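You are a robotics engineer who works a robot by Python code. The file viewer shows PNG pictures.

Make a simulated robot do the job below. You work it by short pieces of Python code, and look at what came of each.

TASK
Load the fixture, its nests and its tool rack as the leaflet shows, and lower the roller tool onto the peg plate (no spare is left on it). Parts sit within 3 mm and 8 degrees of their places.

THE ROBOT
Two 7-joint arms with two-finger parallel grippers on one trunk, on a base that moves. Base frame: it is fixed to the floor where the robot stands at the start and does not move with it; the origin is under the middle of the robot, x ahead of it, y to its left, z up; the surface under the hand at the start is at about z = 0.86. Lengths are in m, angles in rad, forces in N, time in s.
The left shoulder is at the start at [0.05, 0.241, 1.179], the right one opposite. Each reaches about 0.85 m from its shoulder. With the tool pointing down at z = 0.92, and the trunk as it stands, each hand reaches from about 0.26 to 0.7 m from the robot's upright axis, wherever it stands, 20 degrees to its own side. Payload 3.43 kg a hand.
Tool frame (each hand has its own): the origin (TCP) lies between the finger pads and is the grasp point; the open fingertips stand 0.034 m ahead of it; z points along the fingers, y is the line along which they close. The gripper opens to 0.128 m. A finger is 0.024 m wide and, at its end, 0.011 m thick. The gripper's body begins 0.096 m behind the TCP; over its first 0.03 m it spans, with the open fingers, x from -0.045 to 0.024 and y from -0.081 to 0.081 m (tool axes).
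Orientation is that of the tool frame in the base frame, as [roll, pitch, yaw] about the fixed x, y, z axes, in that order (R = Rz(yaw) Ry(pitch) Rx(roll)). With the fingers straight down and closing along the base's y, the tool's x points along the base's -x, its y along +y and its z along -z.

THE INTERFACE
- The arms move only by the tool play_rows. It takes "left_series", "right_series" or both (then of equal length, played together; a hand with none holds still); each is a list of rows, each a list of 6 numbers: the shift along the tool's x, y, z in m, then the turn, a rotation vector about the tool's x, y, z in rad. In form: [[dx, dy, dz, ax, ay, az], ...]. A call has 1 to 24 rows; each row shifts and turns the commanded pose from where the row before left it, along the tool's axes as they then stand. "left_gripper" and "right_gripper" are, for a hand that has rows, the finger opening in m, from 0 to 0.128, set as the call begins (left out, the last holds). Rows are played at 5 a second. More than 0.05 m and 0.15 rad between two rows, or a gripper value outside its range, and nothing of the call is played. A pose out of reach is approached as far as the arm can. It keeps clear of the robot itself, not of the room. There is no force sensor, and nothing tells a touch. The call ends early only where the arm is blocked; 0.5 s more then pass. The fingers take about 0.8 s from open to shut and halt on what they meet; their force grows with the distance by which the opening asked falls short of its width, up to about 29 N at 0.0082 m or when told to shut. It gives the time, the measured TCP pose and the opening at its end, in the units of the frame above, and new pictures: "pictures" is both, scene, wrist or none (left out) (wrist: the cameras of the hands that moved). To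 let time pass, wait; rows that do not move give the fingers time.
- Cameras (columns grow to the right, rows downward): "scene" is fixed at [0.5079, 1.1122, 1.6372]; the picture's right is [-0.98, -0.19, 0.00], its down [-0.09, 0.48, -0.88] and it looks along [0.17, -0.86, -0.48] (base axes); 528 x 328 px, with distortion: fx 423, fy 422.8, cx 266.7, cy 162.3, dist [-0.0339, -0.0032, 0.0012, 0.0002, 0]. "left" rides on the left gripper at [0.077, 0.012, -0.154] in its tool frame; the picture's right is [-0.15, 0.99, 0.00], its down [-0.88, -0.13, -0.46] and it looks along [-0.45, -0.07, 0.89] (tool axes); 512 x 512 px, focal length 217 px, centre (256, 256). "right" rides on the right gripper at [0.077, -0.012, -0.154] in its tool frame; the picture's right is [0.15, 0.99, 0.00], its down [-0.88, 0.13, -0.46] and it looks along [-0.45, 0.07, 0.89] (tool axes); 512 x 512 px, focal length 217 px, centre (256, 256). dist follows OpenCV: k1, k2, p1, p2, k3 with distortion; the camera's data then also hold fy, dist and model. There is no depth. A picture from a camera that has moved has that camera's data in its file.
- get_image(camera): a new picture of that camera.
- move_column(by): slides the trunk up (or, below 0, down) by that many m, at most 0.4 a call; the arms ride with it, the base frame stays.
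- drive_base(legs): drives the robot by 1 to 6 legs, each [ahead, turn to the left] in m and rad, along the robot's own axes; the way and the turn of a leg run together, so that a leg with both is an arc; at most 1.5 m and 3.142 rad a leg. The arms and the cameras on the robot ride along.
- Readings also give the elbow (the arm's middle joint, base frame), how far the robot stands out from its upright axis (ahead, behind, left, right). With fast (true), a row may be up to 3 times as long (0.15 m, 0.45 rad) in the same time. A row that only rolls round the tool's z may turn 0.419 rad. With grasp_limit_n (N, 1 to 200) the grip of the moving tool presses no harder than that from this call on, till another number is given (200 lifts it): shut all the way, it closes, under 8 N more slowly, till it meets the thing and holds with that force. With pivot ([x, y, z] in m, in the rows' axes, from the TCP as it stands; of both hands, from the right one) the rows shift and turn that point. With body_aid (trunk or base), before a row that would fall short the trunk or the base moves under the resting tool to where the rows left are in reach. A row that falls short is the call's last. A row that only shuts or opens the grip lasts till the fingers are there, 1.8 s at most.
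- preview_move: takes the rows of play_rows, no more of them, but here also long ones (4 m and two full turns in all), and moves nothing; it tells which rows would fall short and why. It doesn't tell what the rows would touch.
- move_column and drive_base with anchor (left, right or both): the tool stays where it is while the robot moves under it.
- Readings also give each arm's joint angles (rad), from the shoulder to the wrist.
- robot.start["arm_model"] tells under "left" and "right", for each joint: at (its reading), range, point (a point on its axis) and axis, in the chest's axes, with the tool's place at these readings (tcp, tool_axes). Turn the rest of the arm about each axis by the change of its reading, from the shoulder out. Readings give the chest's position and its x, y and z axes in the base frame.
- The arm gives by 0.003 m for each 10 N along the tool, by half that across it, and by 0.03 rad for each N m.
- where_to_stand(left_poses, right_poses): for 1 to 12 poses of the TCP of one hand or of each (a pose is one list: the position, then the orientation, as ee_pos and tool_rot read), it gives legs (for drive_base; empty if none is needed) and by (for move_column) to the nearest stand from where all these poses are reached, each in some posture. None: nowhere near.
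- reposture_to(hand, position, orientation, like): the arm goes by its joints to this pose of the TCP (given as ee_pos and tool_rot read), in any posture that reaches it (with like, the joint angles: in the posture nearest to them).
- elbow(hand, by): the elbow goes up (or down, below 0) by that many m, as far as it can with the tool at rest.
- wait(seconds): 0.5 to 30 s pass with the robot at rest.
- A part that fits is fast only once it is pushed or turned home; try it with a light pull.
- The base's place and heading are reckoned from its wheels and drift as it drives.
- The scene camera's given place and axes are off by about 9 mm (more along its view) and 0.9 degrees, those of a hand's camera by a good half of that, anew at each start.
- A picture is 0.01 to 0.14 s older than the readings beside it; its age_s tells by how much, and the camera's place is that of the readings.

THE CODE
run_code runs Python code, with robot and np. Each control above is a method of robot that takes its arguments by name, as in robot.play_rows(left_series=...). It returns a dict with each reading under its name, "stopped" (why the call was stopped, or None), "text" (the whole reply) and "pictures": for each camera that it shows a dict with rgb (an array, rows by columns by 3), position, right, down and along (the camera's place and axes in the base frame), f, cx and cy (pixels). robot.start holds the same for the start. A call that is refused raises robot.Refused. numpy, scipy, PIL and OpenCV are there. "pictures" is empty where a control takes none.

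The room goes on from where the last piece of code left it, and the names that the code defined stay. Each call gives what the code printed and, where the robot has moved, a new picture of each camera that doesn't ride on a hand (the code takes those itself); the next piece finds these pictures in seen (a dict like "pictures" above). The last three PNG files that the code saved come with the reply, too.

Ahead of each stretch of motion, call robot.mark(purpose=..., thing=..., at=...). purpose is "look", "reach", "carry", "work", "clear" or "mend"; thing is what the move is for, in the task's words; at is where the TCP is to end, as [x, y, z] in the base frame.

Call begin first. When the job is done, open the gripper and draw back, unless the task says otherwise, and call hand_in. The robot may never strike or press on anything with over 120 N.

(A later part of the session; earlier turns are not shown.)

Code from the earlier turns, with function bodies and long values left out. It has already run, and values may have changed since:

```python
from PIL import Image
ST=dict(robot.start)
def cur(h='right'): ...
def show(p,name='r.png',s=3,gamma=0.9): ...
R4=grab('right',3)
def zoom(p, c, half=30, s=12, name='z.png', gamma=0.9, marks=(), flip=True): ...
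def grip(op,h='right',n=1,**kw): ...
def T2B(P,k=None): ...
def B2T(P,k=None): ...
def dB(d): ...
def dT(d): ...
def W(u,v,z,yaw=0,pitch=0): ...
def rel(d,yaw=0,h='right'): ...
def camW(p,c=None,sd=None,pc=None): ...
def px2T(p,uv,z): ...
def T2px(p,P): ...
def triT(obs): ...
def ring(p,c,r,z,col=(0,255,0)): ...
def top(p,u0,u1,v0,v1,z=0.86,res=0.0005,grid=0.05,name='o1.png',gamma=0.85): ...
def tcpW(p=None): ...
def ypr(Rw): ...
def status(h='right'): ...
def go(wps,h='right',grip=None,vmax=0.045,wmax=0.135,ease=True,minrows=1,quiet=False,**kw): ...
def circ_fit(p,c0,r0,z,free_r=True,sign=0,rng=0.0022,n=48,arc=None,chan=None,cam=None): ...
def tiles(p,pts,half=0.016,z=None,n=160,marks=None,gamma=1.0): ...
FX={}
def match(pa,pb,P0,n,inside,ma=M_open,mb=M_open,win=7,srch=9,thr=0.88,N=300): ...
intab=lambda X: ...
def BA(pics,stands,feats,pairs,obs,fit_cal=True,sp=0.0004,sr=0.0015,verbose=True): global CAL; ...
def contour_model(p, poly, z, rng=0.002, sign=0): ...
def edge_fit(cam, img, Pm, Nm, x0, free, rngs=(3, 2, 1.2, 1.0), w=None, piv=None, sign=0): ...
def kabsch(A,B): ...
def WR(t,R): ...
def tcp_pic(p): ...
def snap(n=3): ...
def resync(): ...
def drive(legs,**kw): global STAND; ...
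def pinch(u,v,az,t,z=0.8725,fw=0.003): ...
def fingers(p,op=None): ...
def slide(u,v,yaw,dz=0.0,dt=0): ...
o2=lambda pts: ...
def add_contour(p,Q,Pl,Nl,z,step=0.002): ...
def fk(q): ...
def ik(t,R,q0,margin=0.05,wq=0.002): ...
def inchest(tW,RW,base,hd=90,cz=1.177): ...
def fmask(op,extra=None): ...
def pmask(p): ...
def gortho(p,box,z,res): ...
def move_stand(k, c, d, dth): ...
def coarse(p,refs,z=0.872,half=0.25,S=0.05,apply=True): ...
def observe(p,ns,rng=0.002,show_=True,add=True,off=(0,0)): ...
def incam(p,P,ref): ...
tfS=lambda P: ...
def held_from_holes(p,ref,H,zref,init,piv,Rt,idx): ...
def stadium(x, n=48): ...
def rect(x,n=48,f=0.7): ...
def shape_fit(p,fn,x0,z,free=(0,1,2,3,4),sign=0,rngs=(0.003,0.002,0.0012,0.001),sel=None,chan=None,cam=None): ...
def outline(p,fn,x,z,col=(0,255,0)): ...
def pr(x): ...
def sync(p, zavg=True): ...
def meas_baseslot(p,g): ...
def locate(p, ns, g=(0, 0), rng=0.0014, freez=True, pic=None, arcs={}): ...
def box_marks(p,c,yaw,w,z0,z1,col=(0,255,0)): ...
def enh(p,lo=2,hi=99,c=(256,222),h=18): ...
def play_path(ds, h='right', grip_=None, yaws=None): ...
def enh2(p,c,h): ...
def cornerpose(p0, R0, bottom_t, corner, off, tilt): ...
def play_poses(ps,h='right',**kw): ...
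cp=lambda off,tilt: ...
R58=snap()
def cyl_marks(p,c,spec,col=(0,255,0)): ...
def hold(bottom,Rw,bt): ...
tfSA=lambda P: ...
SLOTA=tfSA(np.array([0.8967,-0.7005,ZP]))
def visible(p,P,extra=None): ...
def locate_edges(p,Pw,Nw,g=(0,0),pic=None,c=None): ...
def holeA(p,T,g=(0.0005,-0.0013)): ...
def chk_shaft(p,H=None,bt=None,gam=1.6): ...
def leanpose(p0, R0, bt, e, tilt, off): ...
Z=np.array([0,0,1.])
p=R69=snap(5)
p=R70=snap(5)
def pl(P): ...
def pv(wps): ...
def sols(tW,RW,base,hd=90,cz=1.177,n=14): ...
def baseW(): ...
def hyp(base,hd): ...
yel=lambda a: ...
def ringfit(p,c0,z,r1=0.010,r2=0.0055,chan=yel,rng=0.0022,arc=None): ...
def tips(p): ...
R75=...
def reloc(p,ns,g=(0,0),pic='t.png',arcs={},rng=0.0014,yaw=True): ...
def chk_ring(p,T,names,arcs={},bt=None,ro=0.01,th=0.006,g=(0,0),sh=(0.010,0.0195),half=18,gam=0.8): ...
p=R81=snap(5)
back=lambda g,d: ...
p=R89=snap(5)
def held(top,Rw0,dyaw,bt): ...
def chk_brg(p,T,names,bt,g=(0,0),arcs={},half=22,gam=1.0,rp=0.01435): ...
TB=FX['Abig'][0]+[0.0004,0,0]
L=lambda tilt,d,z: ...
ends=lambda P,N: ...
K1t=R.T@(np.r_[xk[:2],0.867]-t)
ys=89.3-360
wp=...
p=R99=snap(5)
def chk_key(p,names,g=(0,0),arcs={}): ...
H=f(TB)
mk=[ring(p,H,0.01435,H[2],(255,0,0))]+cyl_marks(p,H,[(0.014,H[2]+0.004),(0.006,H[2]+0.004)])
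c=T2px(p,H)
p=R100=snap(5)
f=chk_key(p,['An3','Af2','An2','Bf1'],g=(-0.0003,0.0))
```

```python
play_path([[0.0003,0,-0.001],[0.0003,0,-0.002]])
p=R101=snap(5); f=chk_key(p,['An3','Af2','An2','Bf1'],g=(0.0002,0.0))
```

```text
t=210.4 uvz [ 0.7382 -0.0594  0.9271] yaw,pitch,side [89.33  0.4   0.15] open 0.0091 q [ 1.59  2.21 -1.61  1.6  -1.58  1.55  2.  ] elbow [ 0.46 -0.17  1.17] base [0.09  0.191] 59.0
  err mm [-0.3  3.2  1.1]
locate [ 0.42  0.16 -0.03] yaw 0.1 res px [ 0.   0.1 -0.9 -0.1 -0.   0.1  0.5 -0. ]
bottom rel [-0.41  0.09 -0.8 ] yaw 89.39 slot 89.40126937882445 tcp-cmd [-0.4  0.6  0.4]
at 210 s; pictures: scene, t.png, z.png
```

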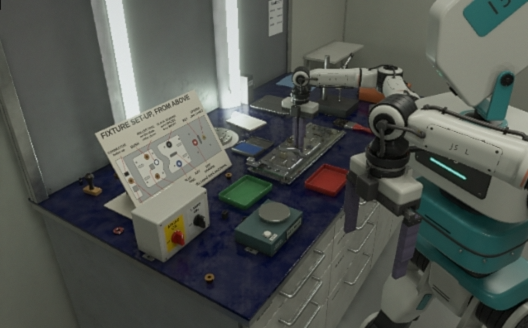

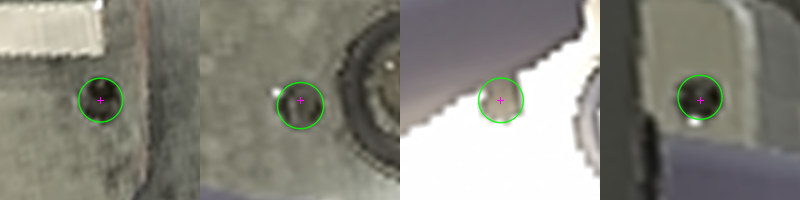

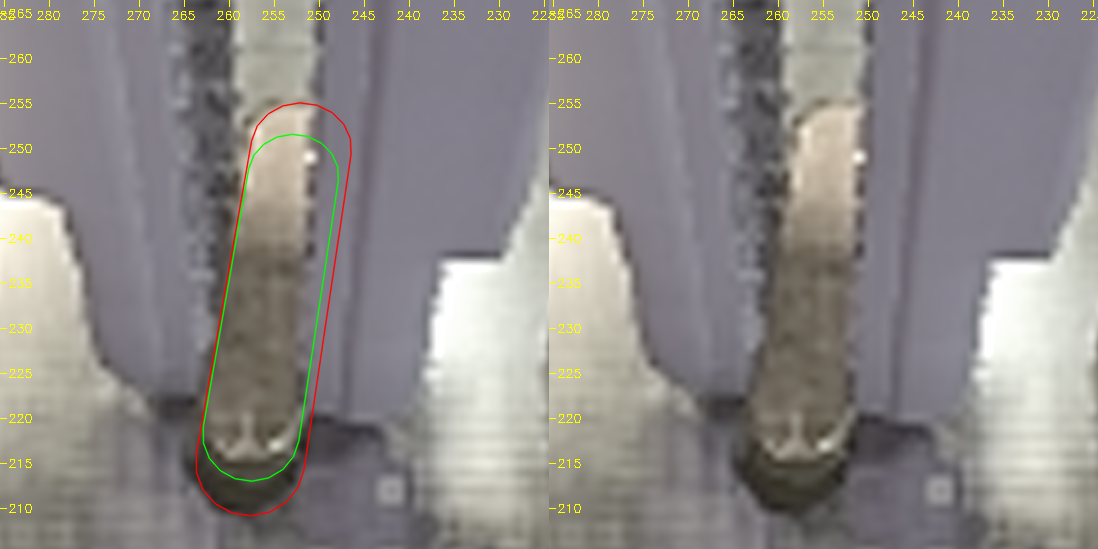

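```python
robot.mark(purpose='clear',thing='key',at=[float(x) for x in cur('right')[0]+dB([0,0,0.04])])
play_path([[0,0,0.0025]]); grip(0.020)
go([rel([0,0,0.04])],minrows=3,grip=0.034)
p=R102=snap(5); f=locate(p,['An3','Af2','An2','Bf1'],g=(0.0,0.0),rng=0.002); H=f(SLOTA)
mk=[outline(p,stadium,[H[0],H[1],np.radians(89.3+f.yaw),0.046,0.0108],H[2],(255,0,0)),outline(p,stadium,[H[0],H[1],np.radians(89.3+f.yaw),0.0388,0.0097],H[2]+0.004)]
c=T2px(p,H); Image.fromarray(np.hstack([zoom(p,c,30,9,None,0.8,marks=mk),zoom(p,c,30,9,None,0.8)])).save('z.png')
ims=[]
for q,P in ((R75,[0.606,0.646,0.872]),(R81,[0.606,0.646,0.872]),(R89,[0.606,0.646,0.872]),(R70,[0.85,0.222,0.872]),(R69,[0.85,0.222,0.872]),(R58,[0.85,0.222,0.872])):
    ims.append(zoom(q,T2px(q,P),22,6,None,0.6))
Image.fromarray(np.hstack(ims)).save('b.png')
```

```text
t=210.8 uvz [ 0.7382 -0.0594  0.9271] yaw,pitch,side [89.33  0.4   0.21] open 0.0091 q [ 1.59  2.21 -1.61  1.61 -1.58  1.55  2.01] elbow [ 0.46 -0.17  1.17] base [0.09  0.191] 59.0
  err mm [-0.3  3.2 -1.4]
opening 0.0199 t 211.6
t=212.7 uvz [ 0.7403 -0.0603  0.9671] yaw,pitch,side [89.38  0.34 -0.26] open 0.0339 q [ 1.58  2.21 -1.48  1.6  -1.57  1.66  2.01] elbow [ 0.46 -0.17  1.18] base [0.09  0.191] 59.0
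  rows 3 err mm [ 1.8  2.3 -1.4] deg [ 0.34 -0.27  0.08]
locate [ 0.24  2.44 -2.41] yaw 0.45 res px [ 0.1 -0.3  0.8  0.5 -0.2  0.1 -0.6 -0. ]
at 213 s; pictures: scene, z.png, b.png
```

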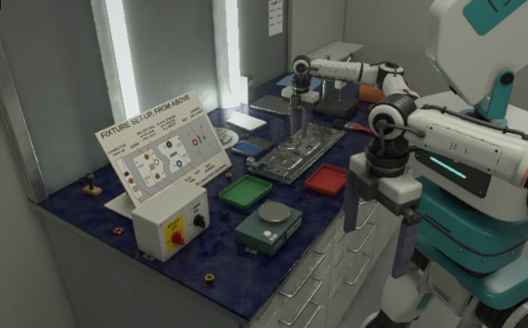

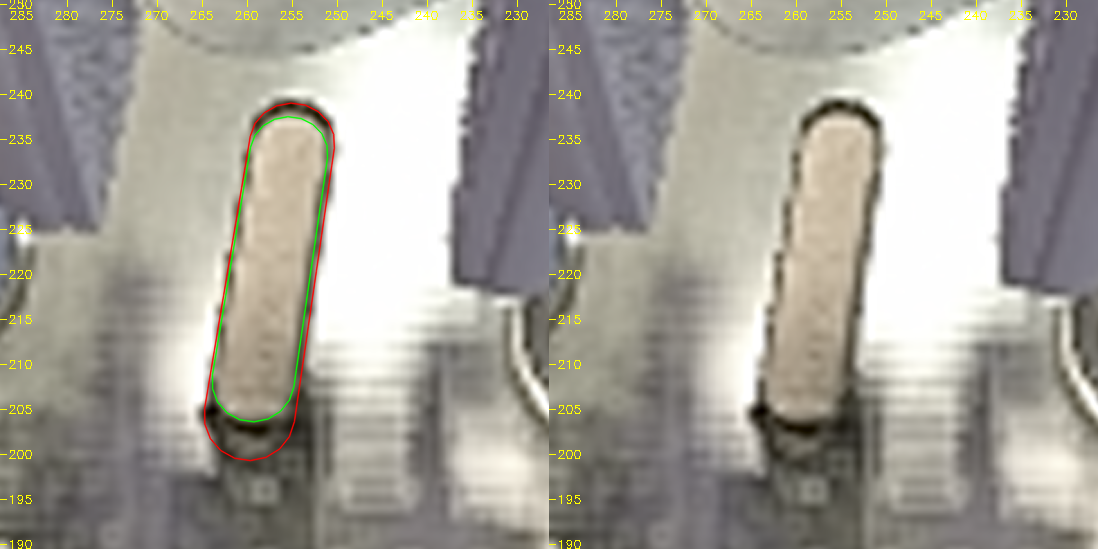

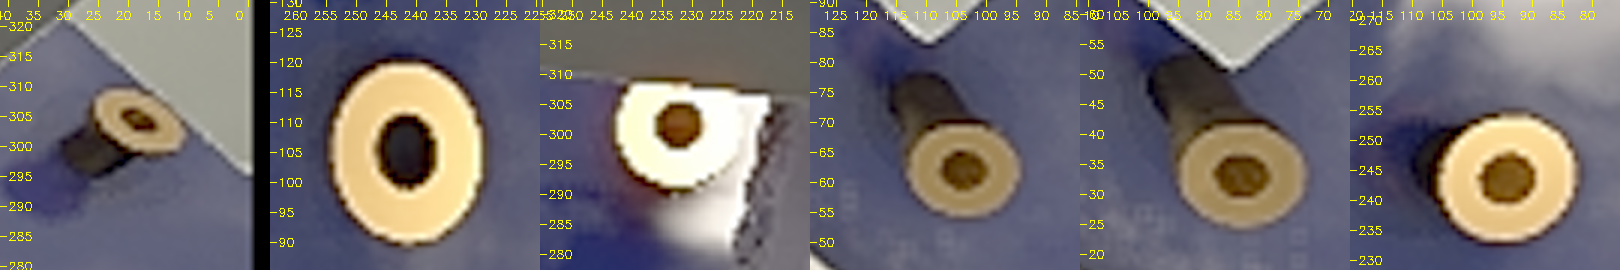

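```python
def flange(q,px,z=0.878):
    c0=px2T(q,px,z); c,r,e=circ_fit(q,c0,0.011,z,sign=-1,chan=lambda a:a[...,0],rng=0.003); c2,r2,e=circ_fit(q,c,0.0045,z,sign=1,chan=lambda a:a[...,0],rng=0.002); return T2px(q,[*c2,z]),c,r,r2
o1=[(q,flange(q,px)) for q,px in ((R70,(104,62)),(R69,(84.5,33)),(R58,(94,243.5)),(R4,(511.5-718/2.5,511.5-740/2.5)))]
for q,x in o1: print(x)
print(triT([(q,x[0]) for q,x in o1]))
o2=[(q,flange(q,px)) for q,px in ((R75,(18,304)),(R81,(241.5,105)),(R89,(232,301.5)))]
for q,x in o2: print(x)
print(triT([(q,x[0]) for q,x in o2])); print(triT([(q,x[0]) for q,x in o2[1:]]))
```

```text
(array([103.84902516,  62.12168389]), array([0.85138097, 0.2242365 ]), np.float64(0.010929927272429323), np.float64(0.004692955999245988))
(array([84.52145585, 33.10157456]), array([0.84952273, 0.22289992]), np.float64(0.010806384035597322), np.float64(0.004706654490129972))
(array([ 94.19020696, 243.61379076]), array([0.85490671, 0.22657935]), np.float64(0.011008826522942636), np.float64(0.0046531627836949))
(array([224.03893063, 215.55399775]), array([0.85220071, 0.23090035]), np.float64(0.011089572518159839), np.float64(0.004594843955750115))
(array([0.85341297, 0.23029476, 0.87270965]), [array([-0. ,  0.2]), array([ 0.7, -0.6]), array([-0.4, -0.2]), array([ 0. , -0.5])])
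(array([ 18.41554906, 304.44975197]), array([0.60516836, 0.64126797]), np.float64(0.01084633893349078), np.float64(0.0044469939307224616))
(array([241.71849734, 105.29860675]), array([0.60570231, 0.64698892]), np.float64(0.010989849135350376), np.float64(0.004647659488781641))
(array([232.36123012, 301.61862223]), array([0.6059022 , 0.64621814]), np.float64(0.010806733541524949), np.float64(0.004459754406055365))
(array([0.60476826, 0.64680088, 0.87484892]), [array([-0.4, -0.2]), array([-0.9,  0.8]), array([-0.4, -0.3])])
(array([0.60601075, 0.6466343 , 0.87998136]), [array([0.1, 0.3]), array([-0.2,  0.1])])
at 213 s; pictures: none, as the robot has not moved
```

```python
ims=[]
for q,x in (o1[0],o1[1],o2[0],o1[2]):
    for h in (0.880,):
        c=px2T(q,x[0],h); mk=cyl_marks(q,c,[(0.011,h),(0.011,h-0.003),(0.0075,0.8595)])
        ims.append(zoom(q,T2px(q,c-[0,0,0.008]),20,9,None,0.55,marks=mk))
Image.fromarray(np.hstack(ims)).save('b.png')
robot.mark(purpose='reach',thing='bush',at=[float(x) for x in T2B([0.606,0.6466,0.908])])
wp=[W(0.72,0.05,1.0,-255,0),W(0.63,0.52,1.0,-170,0),W(0.606,0.6466,0.935,-150,0)]
print(pv(wp+[W(0.606,0.6466,0.908,-150,0)]))
```

```text
OK
at 213 s; pictures: scene, b.png
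```

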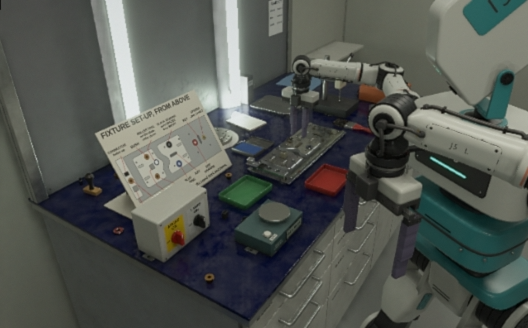

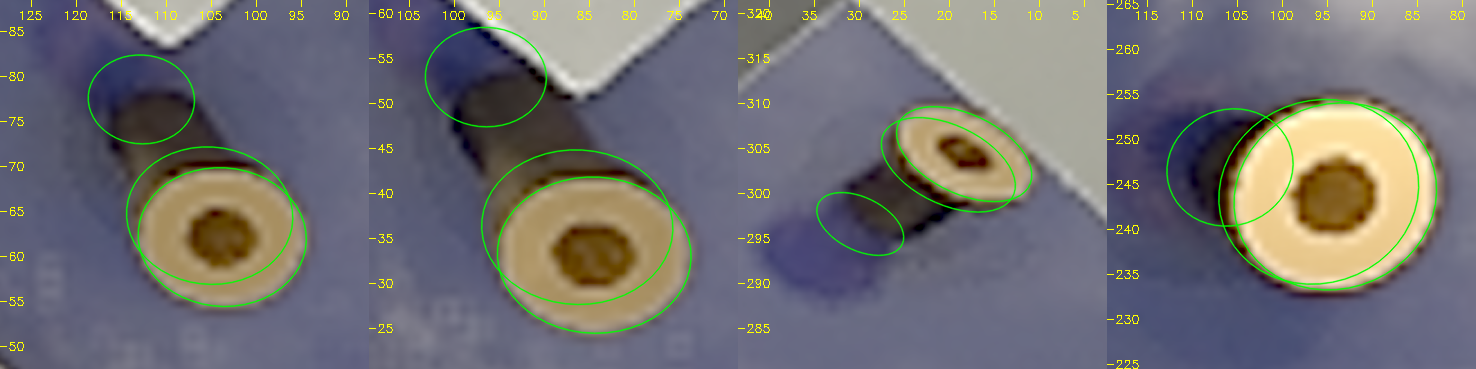

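```python
ims=[]
for q,x in (o1[0],o1[1],o2[0],o1[2]):
    h=0.8745; c=px2T(q,x[0],h); mk=cyl_marks(q,c,[(0.011,h),(0.011,h-0.002),(0.0078,0.8595)]); print(c.round(4))
    ims.append(zoom(q,T2px(q,c-[0,0,0.008]),20,9,None,0.55,marks=mk))
Image.fromarray(np.hstack(ims)).save('b.png')
c=px2T(R81,o2[1][1][0],0.8745); print(c)
wp=[W(0.72,0.05,1.0,-255,0),W(0.63,0.52,1.0,-170,0),W(c[0],c[1],0.928,-150,0)]
go(wp,grip=0.036)
p=R103=snap(5); x=flange(p,T2px(p,c),0.8745); print(x,'tips',tips(p).round(4))
zoom(p,x[0],36,10,'z.png',0.7,marks=fingers(p)+cyl_marks(p,x[1],[(0.011,0.8745),(0.0078,0.8595)],(255,0,0)));
```

```text
[0.8528 0.2283 0.8745]
[0.8514 0.2278 0.8745]
[0.6041 0.647  0.8745]
[0.854  0.2288 0.8745]
[0.60558196 0.64751736 0.8745    ]
t=217.0 uvz [0.6051 0.6474 0.9297] yaw,pitch,side [-149.78   -0.17   -0.15] open 0.0358 q [ 1.53  0.15 -1.45  0.41 -1.7   1.57  0.76] elbow [0.5  0.36 1.17] base [0.09  0.191] 59.0
  rows 19 err mm [-0.5 -0.1  1.7] deg [ 0.21 -0.07  0.22]
(array([254.19824357, 227.04400698]), array([0.60432852, 0.6472466 ]), np.float64(0.011193177526524954), np.float64(0.0047662780332813825)) tips [0.6051 0.6469 0.8945]
at 217 s; pictures: scene, b.png, z.png
```

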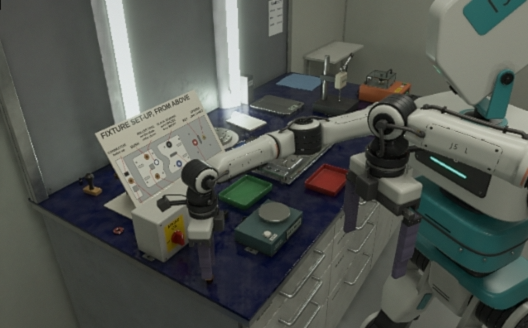

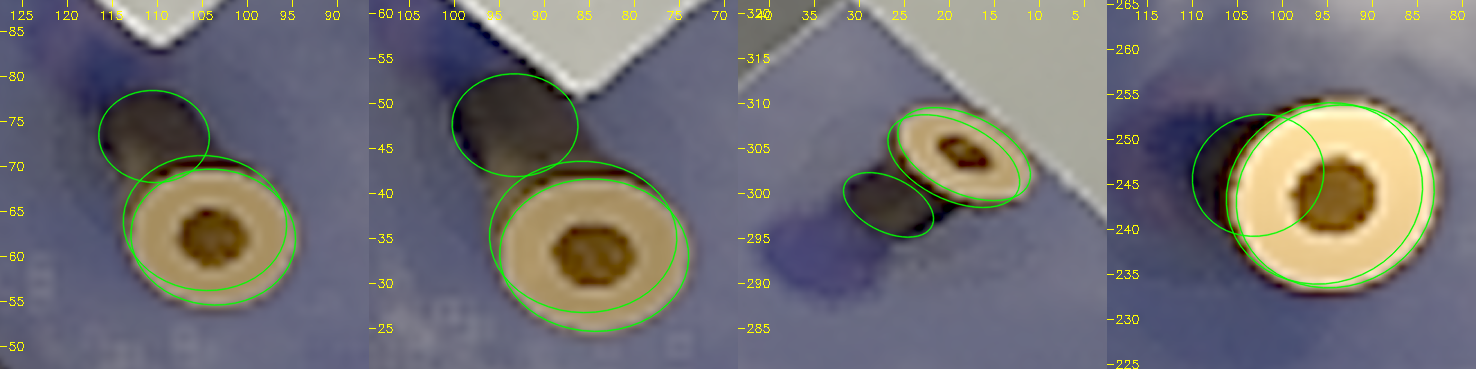

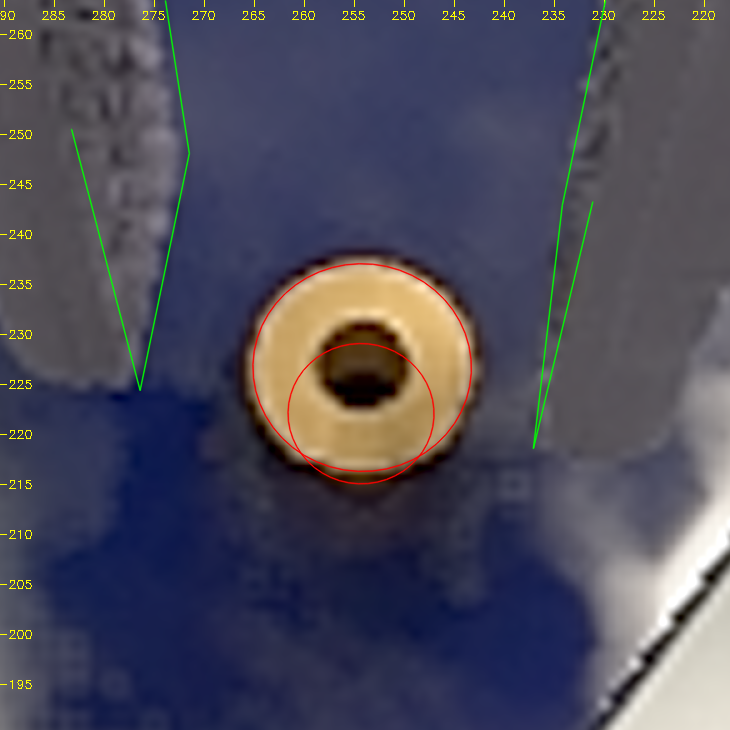

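```python
go([rel([-0.0006,0.0003,-0.026])],minrows=3)
grip(0)
p=R104=snap(5); t,R=tcpW(p); print('tips',tips(p).round(4))
x=flange(p,T2px(p,[*tips(p)[:2],0.8745]),0.8745); c=px2T(p,x[0],0.8745); BUt=R.T@(c-t); RW104=R; print(x,BUt)
robot.mark(purpose='carry',thing='bush',at=[float(x) for x in T2B([0.78,0.05,0.925])])
a=zoom(p,x[0],24,10,None,0.7,marks=fingers(p)+cyl_marks(p,c,[(0.011,0.8745),(0.0078,0.8595)],(255,0,0)))
go([rel([0,-0.002,0.04])],minrows=3)
p=R105=snap(5); t,R=tcpW(p); c=t+R@BUt
b=zoom(p,x[0],24,10,None,0.7,marks=fingers(p)+cyl_marks(p,c,[(0.011,c[2]),(0.0078,c[2]-0.015)],(255,0,0))); Image.fromarray(np.hstack([a,b])).save('z.png')
```

```text
t=218.0 uvz [0.6045 0.6489 0.9025] yaw,pitch,side [-149.78   -0.29   -0.15] open 0.0358 q [ 1.49  0.12 -1.45  0.35 -1.7   1.52  0.74] elbow [0.49 0.37 1.15] base [0.09  0.191] 59.0
  rows 3 err mm [-0.5  1.1  0.5] deg [ 0.27 -0.17  0.22]
opening 0.0206 t 218.5
tips [0.6062 0.6482 0.8686]
(array([255.20589956, 238.12084001]), array([0.60508505, 0.64694245]), np.float64(0.01118302679678696), np.float64(0.004808320131467061)) [-0.00170403  0.00050889  0.02813491]
t=219.6 uvz [0.6043 0.6476 0.9447] yaw,pitch,side [-149.78   -0.29   -0.26] open 0.0206 q [ 1.55  0.16 -1.45  0.43 -1.69  1.6   0.78] elbow [0.5  0.36 1.17] base [0.09  0.191] 59.0
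  rows 3 err mm [-0.7  1.7  2.7] deg [ 0.37 -0.12  0.22]
at 220 s; pictures: scene, z.png
```

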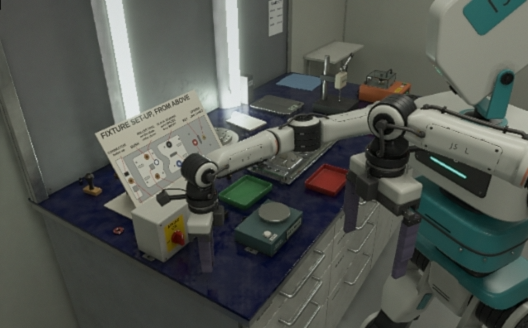

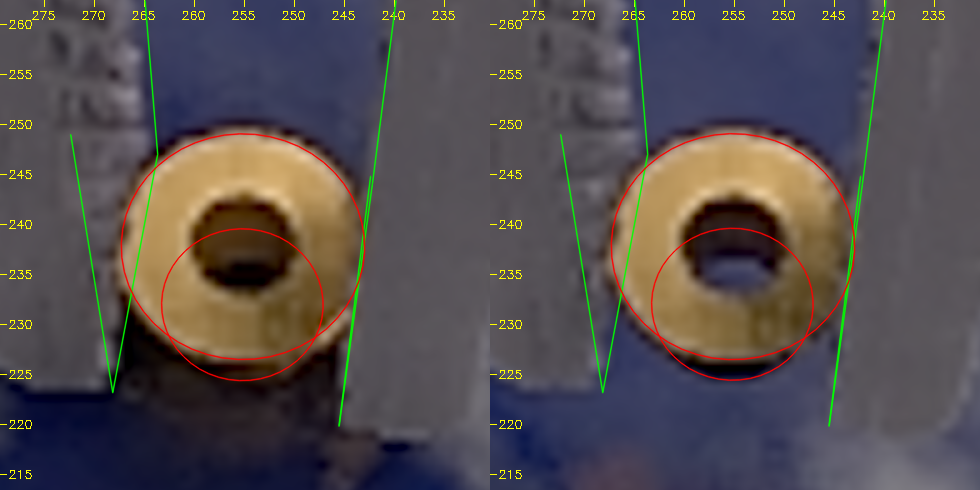

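```python
TF=FX['Bbf'][0]
wp=[held([0.625,0.54,0.975],RW104,-5,BUt),held([0.75,0.14,0.97],RW104,-28,BUt),held(TF+[0,0,0.045],RW104,-31,BUt),held(TF+[0,0,0.015+0.008],RW104,-31,BUt)]
print(pv(wp+[held(TF+[0,0,0.004],RW104,-31,BUt)]))
go(wp)
def chk_bush(p,T,names,bt,g=(0,0),arcs={},half=22,gam=0.8,rp=0.0082):
    f=locate(p,names,g=g,arcs=arcs,pic='t.png',rng=0.0018); t,R=tcpW(p); P=t+R@bt
    c,r,e=circ_fit(p,P,0.0048,P[2],rng=0.001)
    print('in hand',((c-P[:2])*1000).round(2),round(r,5))
    H=f(T); d=P-H-[0,0,0.015]; print('bottom rel',(d*1000).round(2),'tcp-cmd',(dT(p['tcp'][0]-cur('right')[0])*1000).round(1),'open',p['open'])
    mk=[ring(p,H,rp,H[2],(255,0,0))]+cyl_marks(p,P,[(0.011,P[2]),(0.0079,P[2]-0.015)])
    c=T2px(p,P-[0,0,0.007]); s_=int(560/(2*half+1)); Image.fromarray(np.hstack([zoom(p,c,half,s_,None,gam,marks=mk),zoom(p,c,half,s_,None,gam)])).save('z.png'); return d
p=R106=snap(5); show(p,'a.png',2)
d=chk_bush(p,TF,['Bf0','Bf1','Af2','r1','Bn1'],BUt,g=(0.0005,0))
```

```text
OK
t=223.5 uvz [0.7841 0.0513 0.9391] yaw,pitch,side [179.46  -0.52  -0.21] open 0.0206 q [ 1.46  1.93 -1.5   1.55 -1.53  1.53  0.67] elbow [ 0.53 -0.12  1.18] base [0.09  0.191] 59.0
  rows 17 err mm [ 2.1  0.6 -3. ] deg [-0.02 -0.36  0.33]
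locate [ 1.66 -0.34 -0.09] yaw 0.02 res px [ 0.4 -0.3 -0.2  0.4 -0.  -0.1 -0.1  0.1  0.1 -0. ]
in hand [-0.12  0.19] 0.00487
bottom rel [ 0.57 -0.13  5.74] tcp-cmd [ 2.  -0.5 -2.3] open 0.0206
at 223 s; pictures: scene, a.png, t.png, z.png
```

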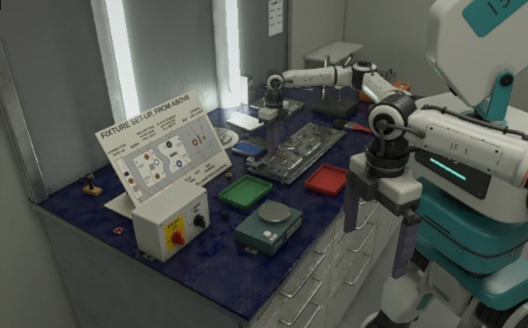

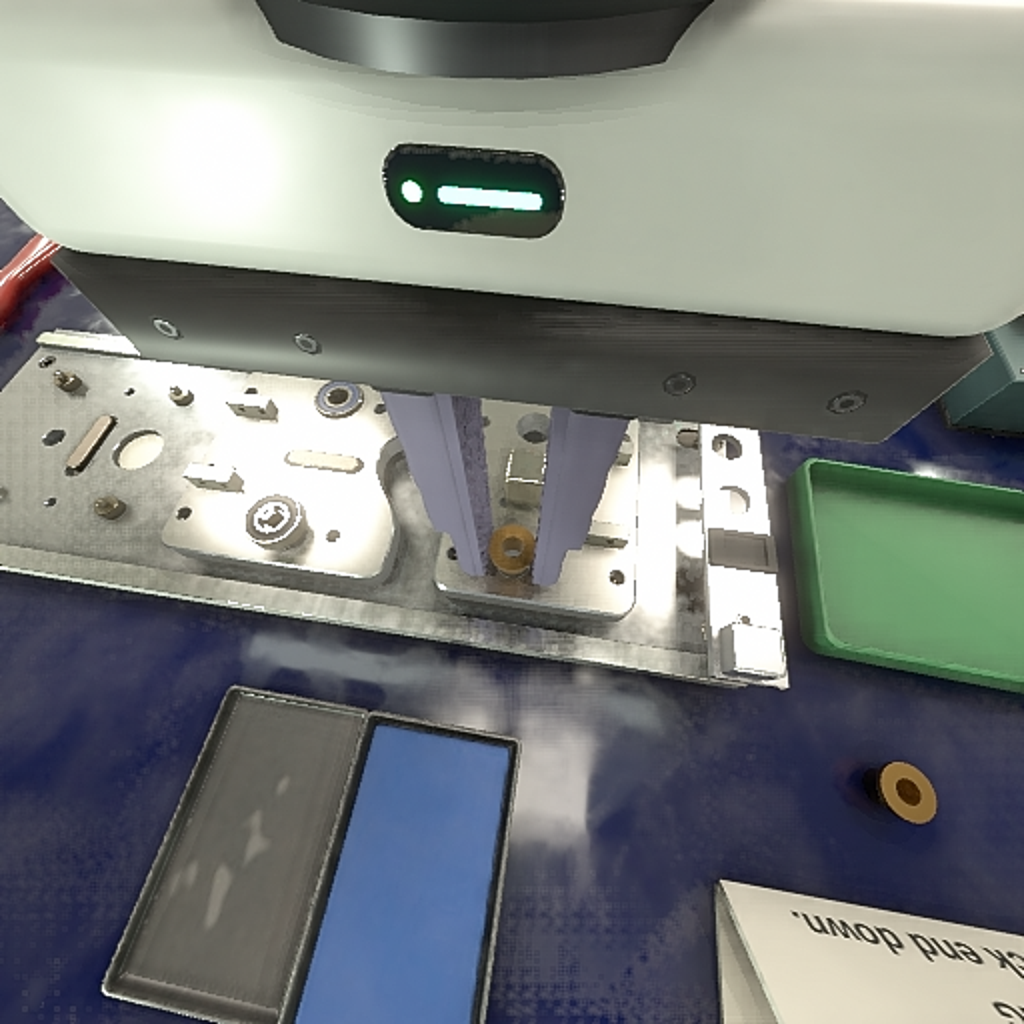

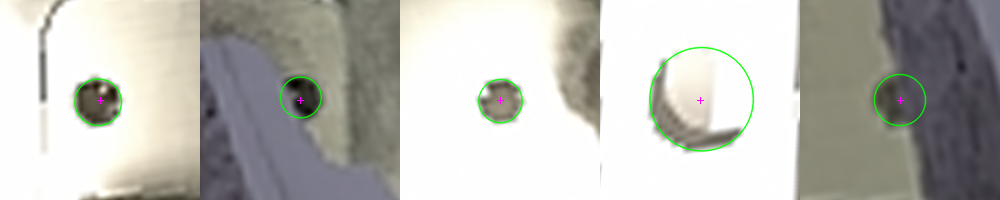

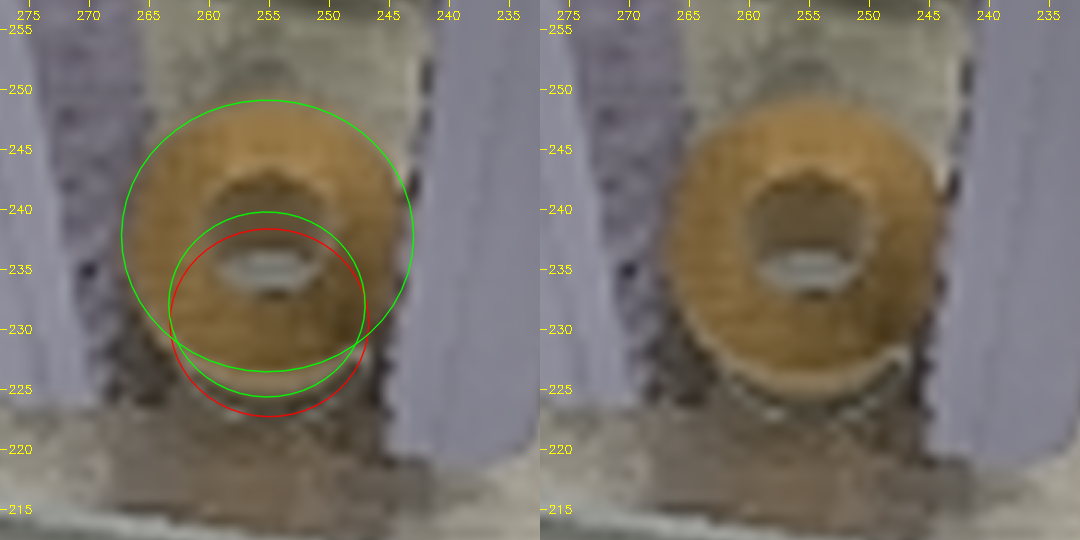

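```python
play_path([[-0.0002,0,-0.002],[-0.0002,0,-0.0038],[-0.0002,0,-0.005],[-0.0002,0,-0.0062],[-0.0002,0,-0.0075]])
p=R107=snap(5); d=chk_bush(p,TF,['Bf0','Af2','r1','Af3'],BUt,g=(0.001,0))
```

```text
t=224.6 uvz [0.7808 0.0533 0.9352] yaw,pitch,side [179.34  -0.52  -0.21] open 0.0206 q [ 1.46  1.93 -1.51  1.56 -1.53  1.52  0.67] elbow [ 0.53 -0.12  1.18] base [0.09  0.191] 59.0
  err mm [-0.9  2.6  0.6]
locate [ 1.8  -0.58 -0.08] yaw -0.02 res px [ 0.7 -0.2 -0.1 -0.1 -0.2  0.4 -0.   0. ]
in hand [-0.16  0.2 ] 0.00484
bottom rel [-0.86  0.83  1.38] tcp-cmd [0.9 0.2 0.8] open 0.0206
at 225 s; pictures: scene, t.png, z.png
```

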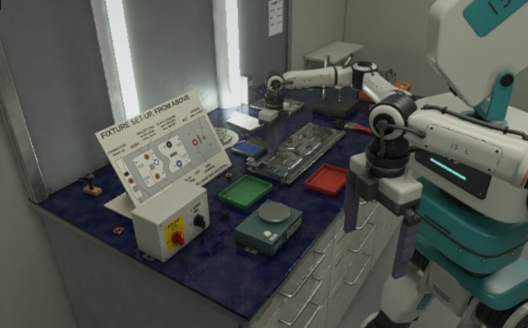

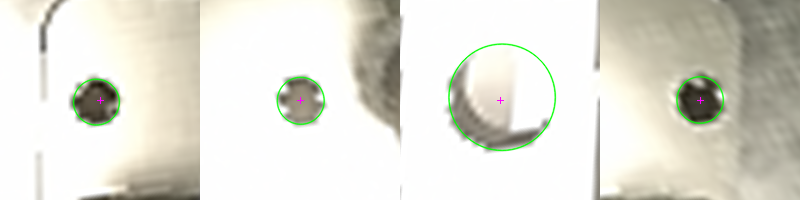

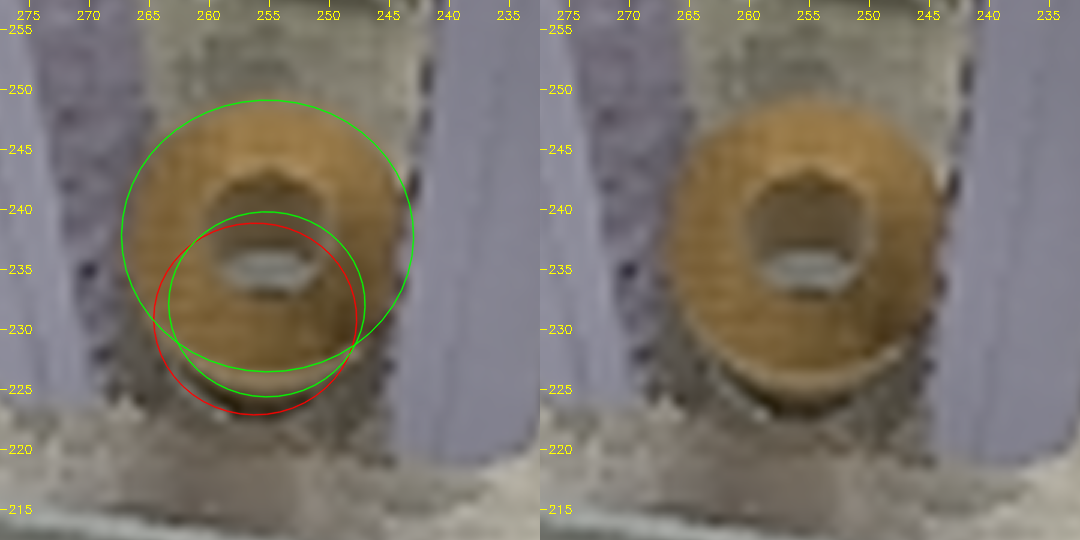

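```python
def dip(bt_bottom,err,zc,tilt=6,bias=1.1,zend=-4.5,pre=True):
    # err: (part - hole) in mm; zc: how far (mm) the command must rise to just touch
    pc,Rc=cur('right'); n=np.linalg.norm(err); e=np.r_[-np.array(err)/n,0]
    L=lambda tl,d,z:leanpose(pc,Rc,bt_bottom,e,tl,(e*(d+n)+Z*(z+zc))/1000)
    play_poses([L(tilt/2,-n,0.4),L(tilt,-n*0.85,-0.3),L(tilt,-n*0.3,-1.1),L(tilt,bias*0.5,-1.4),L(tilt,bias,-1.7),L(tilt/2,bias,-2.4),L(0,bias*0.85,-3.0),L(0,bias*0.4,zend)])
    return L
BUb=BUt+RW104.T@np.array([0,0,-0.015])
L=dip(BUb,(-1.3,0.9),3.0)
p=R108=snap(5); d=chk_bush(p,TF,['Bf0','Af2','r1','Af3'],BUt,g=(0.001,0))
```

```text
t=226.5 uvz [0.7839 0.0515 0.9315] yaw,pitch,side [179.28  -0.46  -0.38] open 0.0206 q [ 1.52  1.93 -1.56  1.55 -1.55  1.52  0.67] elbow [ 0.53 -0.12  1.18] base [0.09  0.191] 59.0
  err mm [ 0.5  2.  -1.6]
locate [ 1.36 -0.67 -1.33] yaw -0.01 res px [ 0.1 -0.   0.1 -0.2 -0.2  0.2 -0.1  0.1]
in hand [0.  0.2] 0.00492
bottom rel [ 0.56  0.01 -2.42] tcp-cmd [ 0.3  0.4 -2.7] open 0.0206
at 227 s; pictures: scene, t.png, z.png
```

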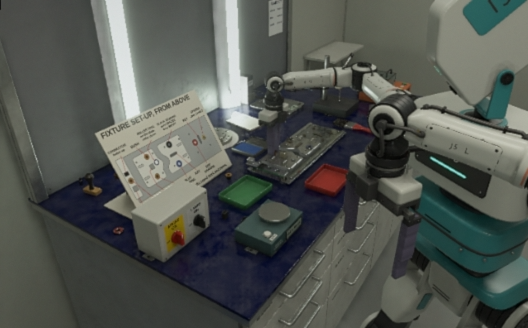

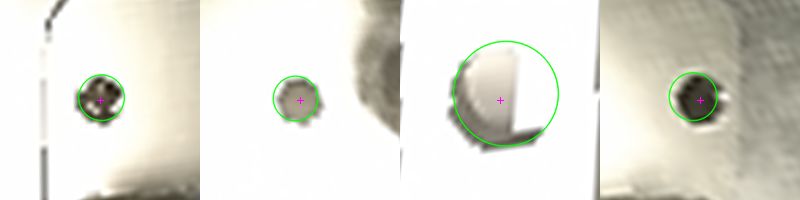

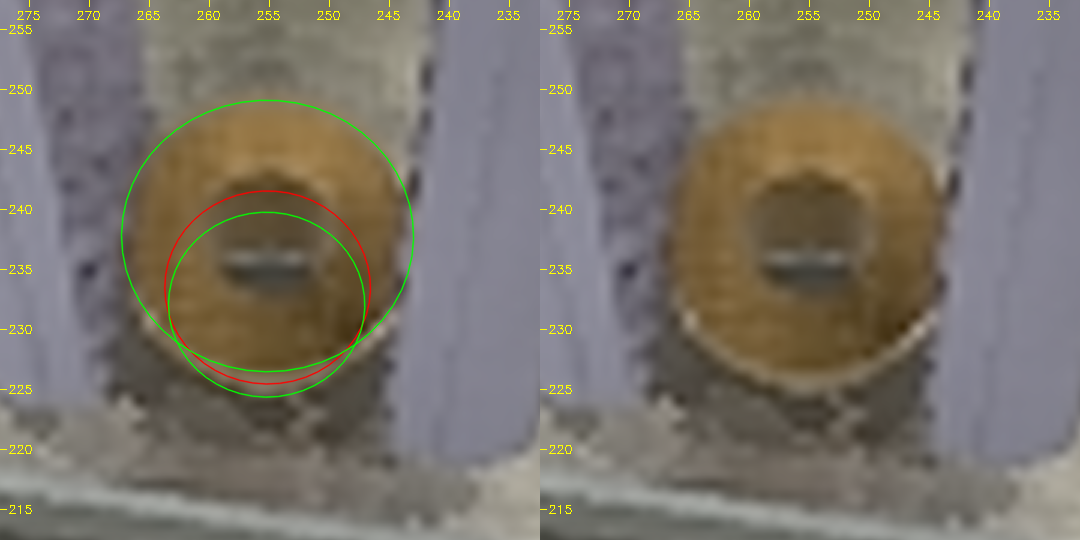

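```python
play_path([[-0.0002,0.0001,-0.0025],[-0.0002,0.0001,-0.0045]])
robot.mark(purpose='clear',thing='bush',at=[float(x) for x in cur('right')[0]+dB([0,0,0.04])])
grip(0.034)
go([rel([0,0,0.035])],minrows=2)
p=R109=snap(5); f=locate(p,['Bf0','Af2','r1','Af3'],g=(0.001,0),rng=0.002); H=f(TF)
for z in (0.892,0.8935,0.896):
    c,r,e=circ_fit(p,H,0.0048,z,rng=0.0015); print(z,((c-H[:2])*1000).round(2),r)
mk=cyl_marks(p,H,[(0.011,H[2]+0.0025),(0.0048,H[2]+0.0025)])
c=T2px(p,H); Image.fromarray(np.hstack([zoom(p,c,20,13,None,1,marks=mk),zoom(p,c,20,13,None,1)])).save('z.png')
x=flange(p,T2px(p,[0.854,0.2288,0.875]),0.875); print(x)
```

```text
t=227.2 uvz [0.7821 0.0511 0.9287] yaw,pitch,side [179.23  -0.23  -0.32] open 0.0206 q [ 1.51  1.92 -1.57  1.54 -1.55  1.5   0.66] elbow [ 0.53 -0.11  1.18] base [0.09  0.191] 59.0
  err mm [-1.1  1.5  0.1]
opening 0.0339 t 228.0
t=228.8 uvz [0.7837 0.0507 0.9626] yaw,pitch,side [179.34  -0.4   -0.44] open 0.0339 q [ 1.51  1.92 -1.46  1.54 -1.55  1.61  0.66] elbow [ 0.53 -0.11  1.18] base [0.09  0.191] 59.0
  rows 2 err mm [ 0.5  1.1 -1. ] deg [ 0.21 -0.24  0.21]
locate [ 1.53 -0.71 -0.68] yaw 0.04 res px [ 0.2 -0.1  0.2 -0.1 -0.3  0.2 -0.1  0. ]
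0.892 [-0.38  0.29] 0.004863914204231294
0.8935 [0.12 0.35] 0.004829012914692769
0.896 [0.97 0.44] 0.00477433120737427
(array([ 76.51069586, 119.88374696]), array([0.85441642, 0.23034611]), np.float64(0.01107019564677454), np.float64(0.004801282127425097))
at 229 s; pictures: scene, z.png
```

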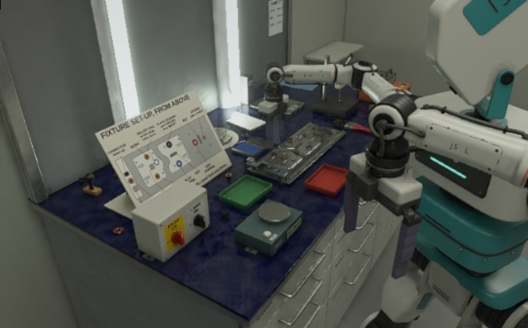

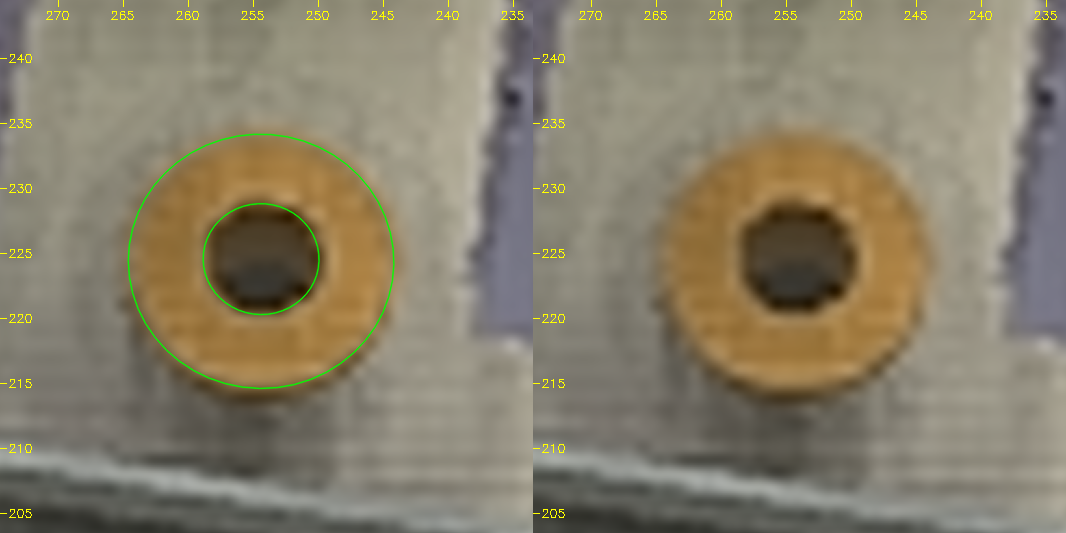

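```python
robot.mark(purpose='reach',thing='bush',at=[float(x) for x in T2B([0.8535,0.2305,0.903])])
wp=[W(0.81,0.12,0.982,-180,0),W(0.85,0.222,0.968,-180,0),W(0.8535,0.2305,0.925,-180,0)]
print(pv(wp+[W(0.8535,0.2305,0.903,-180,0)]))
go(wp,grip=0.036)
p=R110=snap(5); x=flange(p,T2px(p,[0.8535,0.2305,0.875]),0.875); print(x,'tips',tips(p).round(4)); show(p,'a.png',2)
```

```text
OK
t=230.7 uvz [0.8523 0.2333 0.9241] yaw,pitch,side [-1.7997e+02 -1.7000e-01 -2.6000e-01] open 0.0353 q [ 1.4   1.33 -1.39  1.07 -1.61  1.55  0.76] elbow [0.62 0.04 1.17] base [0.09  0.191] 59.0
  rows 7 err mm [-1.2  2.8 -0.9] deg [ 0.26 -0.17  0.03]
(array([255.38100648, 227.59723727]), array([0.85525909, 0.23125926]), np.float64(0.011061921655456428), np.float64(0.0047842580041526726)) tips [0.8539 0.2314 0.8888]
at 231 s; pictures: scene, a.png
```

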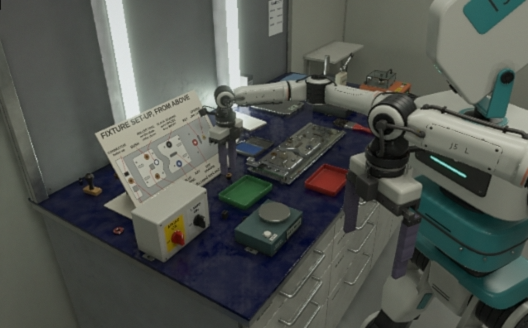

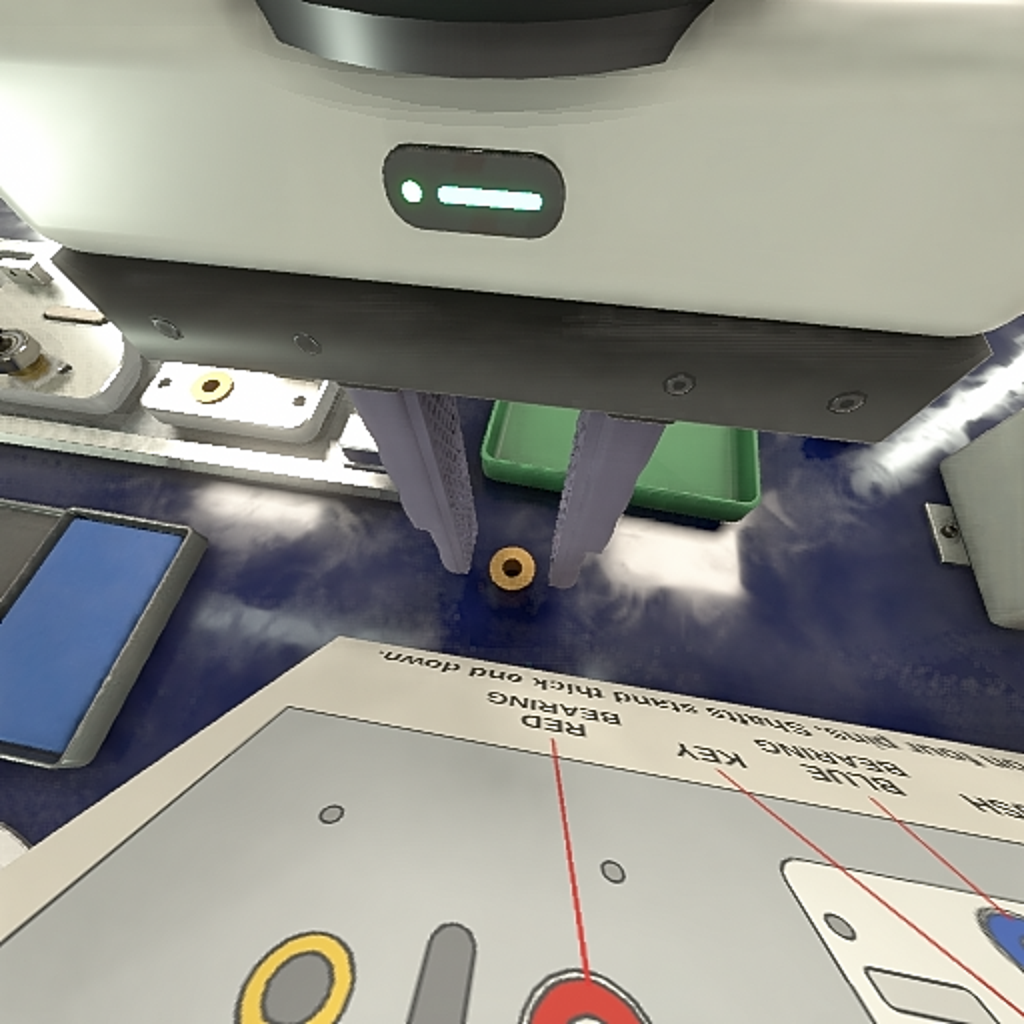

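```python
go([rel([0.0013,-0.0002,-0.0205])],minrows=3)
grip(0)
p=R111=snap(5); t,R=tcpW(p); print('tips',tips(p).round(4))
x=flange(p,T2px(p,[*tips(p)[:2],0.875]),0.875); c=px2T(p,x[0],0.875); BUt=R.T@(c-t); RW111=R; print(x,BUt)
BUb=BUt+R.T@np.array([0,0,-0.015])
TR1=FX['r1'][0]
robot.mark(purpose='carry',thing='bush',at=[float(x) for x in T2B([0.7344,0.157,0.935])])
assert ST['right_opening']>0.019
wp=[held([0.845,0.228,0.925],R,0,BUt),held([0.78,0.19,0.955],R,0,BUt),held(TR1+[0,0,0.042],R,0,BUt),held(TR1+[0,0,0.015+0.009],R,0,BUt)]
print(pv(wp+[held(TR1+[0,0,0.004],R,0,BUt)]))
go(wp)
p=R112=snap(5); show(p,'a.png',2); top(p,0.66,0.83,0.0,0.22,0.90,0.00025,0.02,'o1.png',1.0);
```

```text
t=231.8 uvz [0.8547 0.2324 0.9044] yaw,pitch,side [-179.97   -0.29   -0.38] open 0.0353 q [ 1.35  1.32 -1.4   1.05 -1.59  1.5   0.76] elbow [0.62 0.04 1.16] base [0.09  0.191] 59.0
  rows 3 err mm [-0.1  2.1 -0.1] deg [ 0.38 -0.29  0.03]
opening 0.0211 t 232.5
tips [0.8556 0.2315 0.8699]
(array([255.28202582, 236.71440199]), array([0.85498717, 0.23104275]), np.float64(0.011070698505130375), np.float64(0.004796415298150209)) [-0.00064451  0.00041632  0.02888492]
OK
t=234.3 uvz [0.7337 0.1587 0.9519] yaw,pitch,side [-179.8    -0.29   -0.26] open 0.0211 q [ 1.48  1.8  -1.45  1.79 -1.54  1.58  1.02] elbow [ 0.56 -0.09  1.18] base [0.09  0.191] 59.0
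  rows 7 err mm [-1.3  1.2 -1. ] deg [ 0.03 -0.16  0.06]
at 234 s; pictures: scene, a.png, o1.png
```

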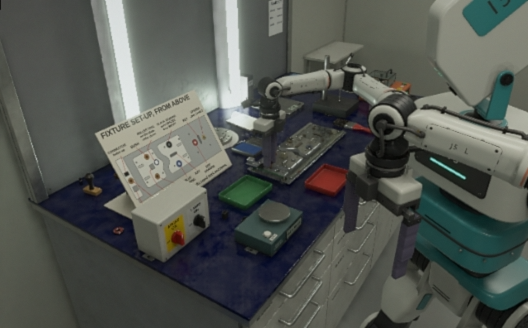

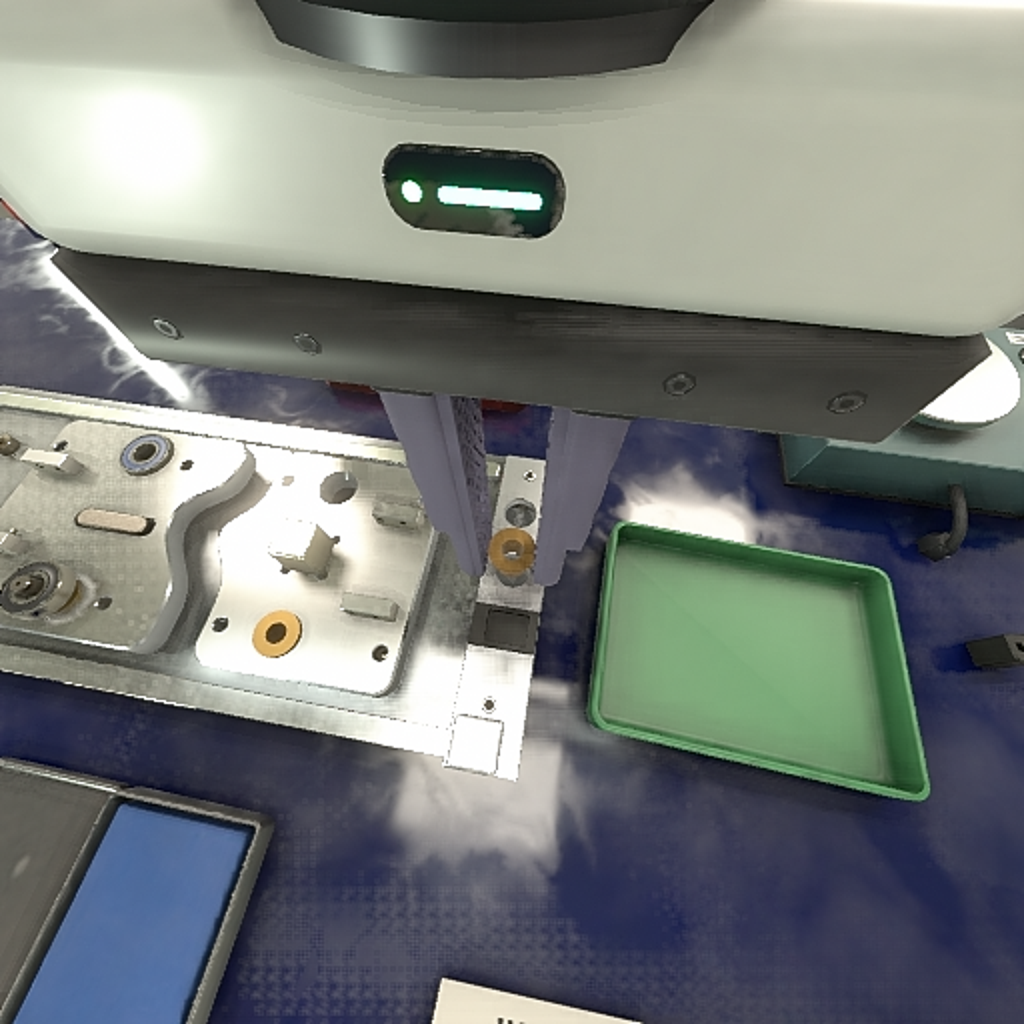

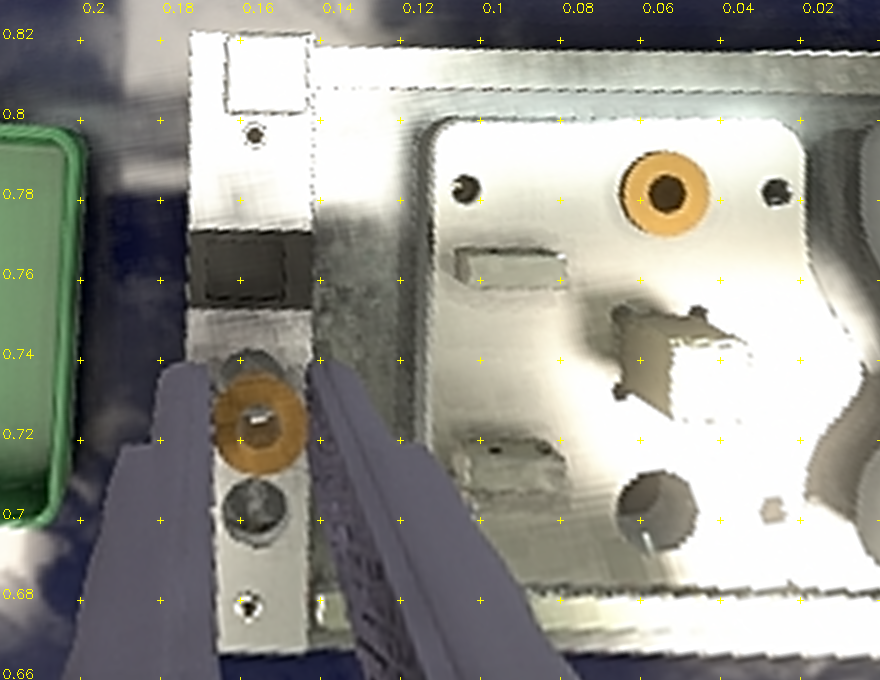

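```python
p=R112
f=locate(p,['r2','Bf0','Bf1','Af2'],g=(0.001,0.0),pic='t.png',rng=0.002)
# rack screws as extra landmarks, and the visible arc of the target hole
for k,c0 in (('rs0',[0.7962,0.1563]),('rs1',[0.6783,0.158])):
    c,r,e=circ_fit(p,c0,0.0018,0.900,sign=1,rng=0.0012); print(k,c.round(4),r)
H=f(TR1); print(H.round(4),f(FX['r2'][0]).round(4))
c,r,e=circ_fit(p,H,0.0082,H[2],arc=(-55,55),free_r=False); print('arc',c.round(4))
c,r,e=circ_fit(p,f(FX['r2'][0]),0.0082,H[2]); print('r2',c.round(4),r)
d=chk_bush(p,TR1,['r2','Bf0','Bf1','Af2'],BUt,g=(0.001,0),half=30)
```

```text
locate [ 0.41 -0.1   0.25] yaw 0.03 res px [ 0.2 -0.2 -0.2 -0.  -0.5  0.5  0.7 -0. ]
rs0 [0.7962 0.1564] 0.001952033586261356
rs1 [0.6781 0.1578] 0.0016562762951775254
[0.7348 0.1571 0.9003] [0.7025 0.1562 0.9005]
arc [0.7348 0.1574]
r2 [0.7021 0.1563] 0.00844376361022348
locate [ 0.41 -0.1   0.26] yaw 0.03 res px [ 0.2 -0.2 -0.2 -0.  -0.5  0.5  0.7 -0. ]
in hand [-0.43 -0.11] 0.0045
bottom rel [-2.46 -0.55  7.29] tcp-cmd [-2.2 -0.7 -1.4] open 0.0211
at 234 s; pictures: t.png, z.png
```

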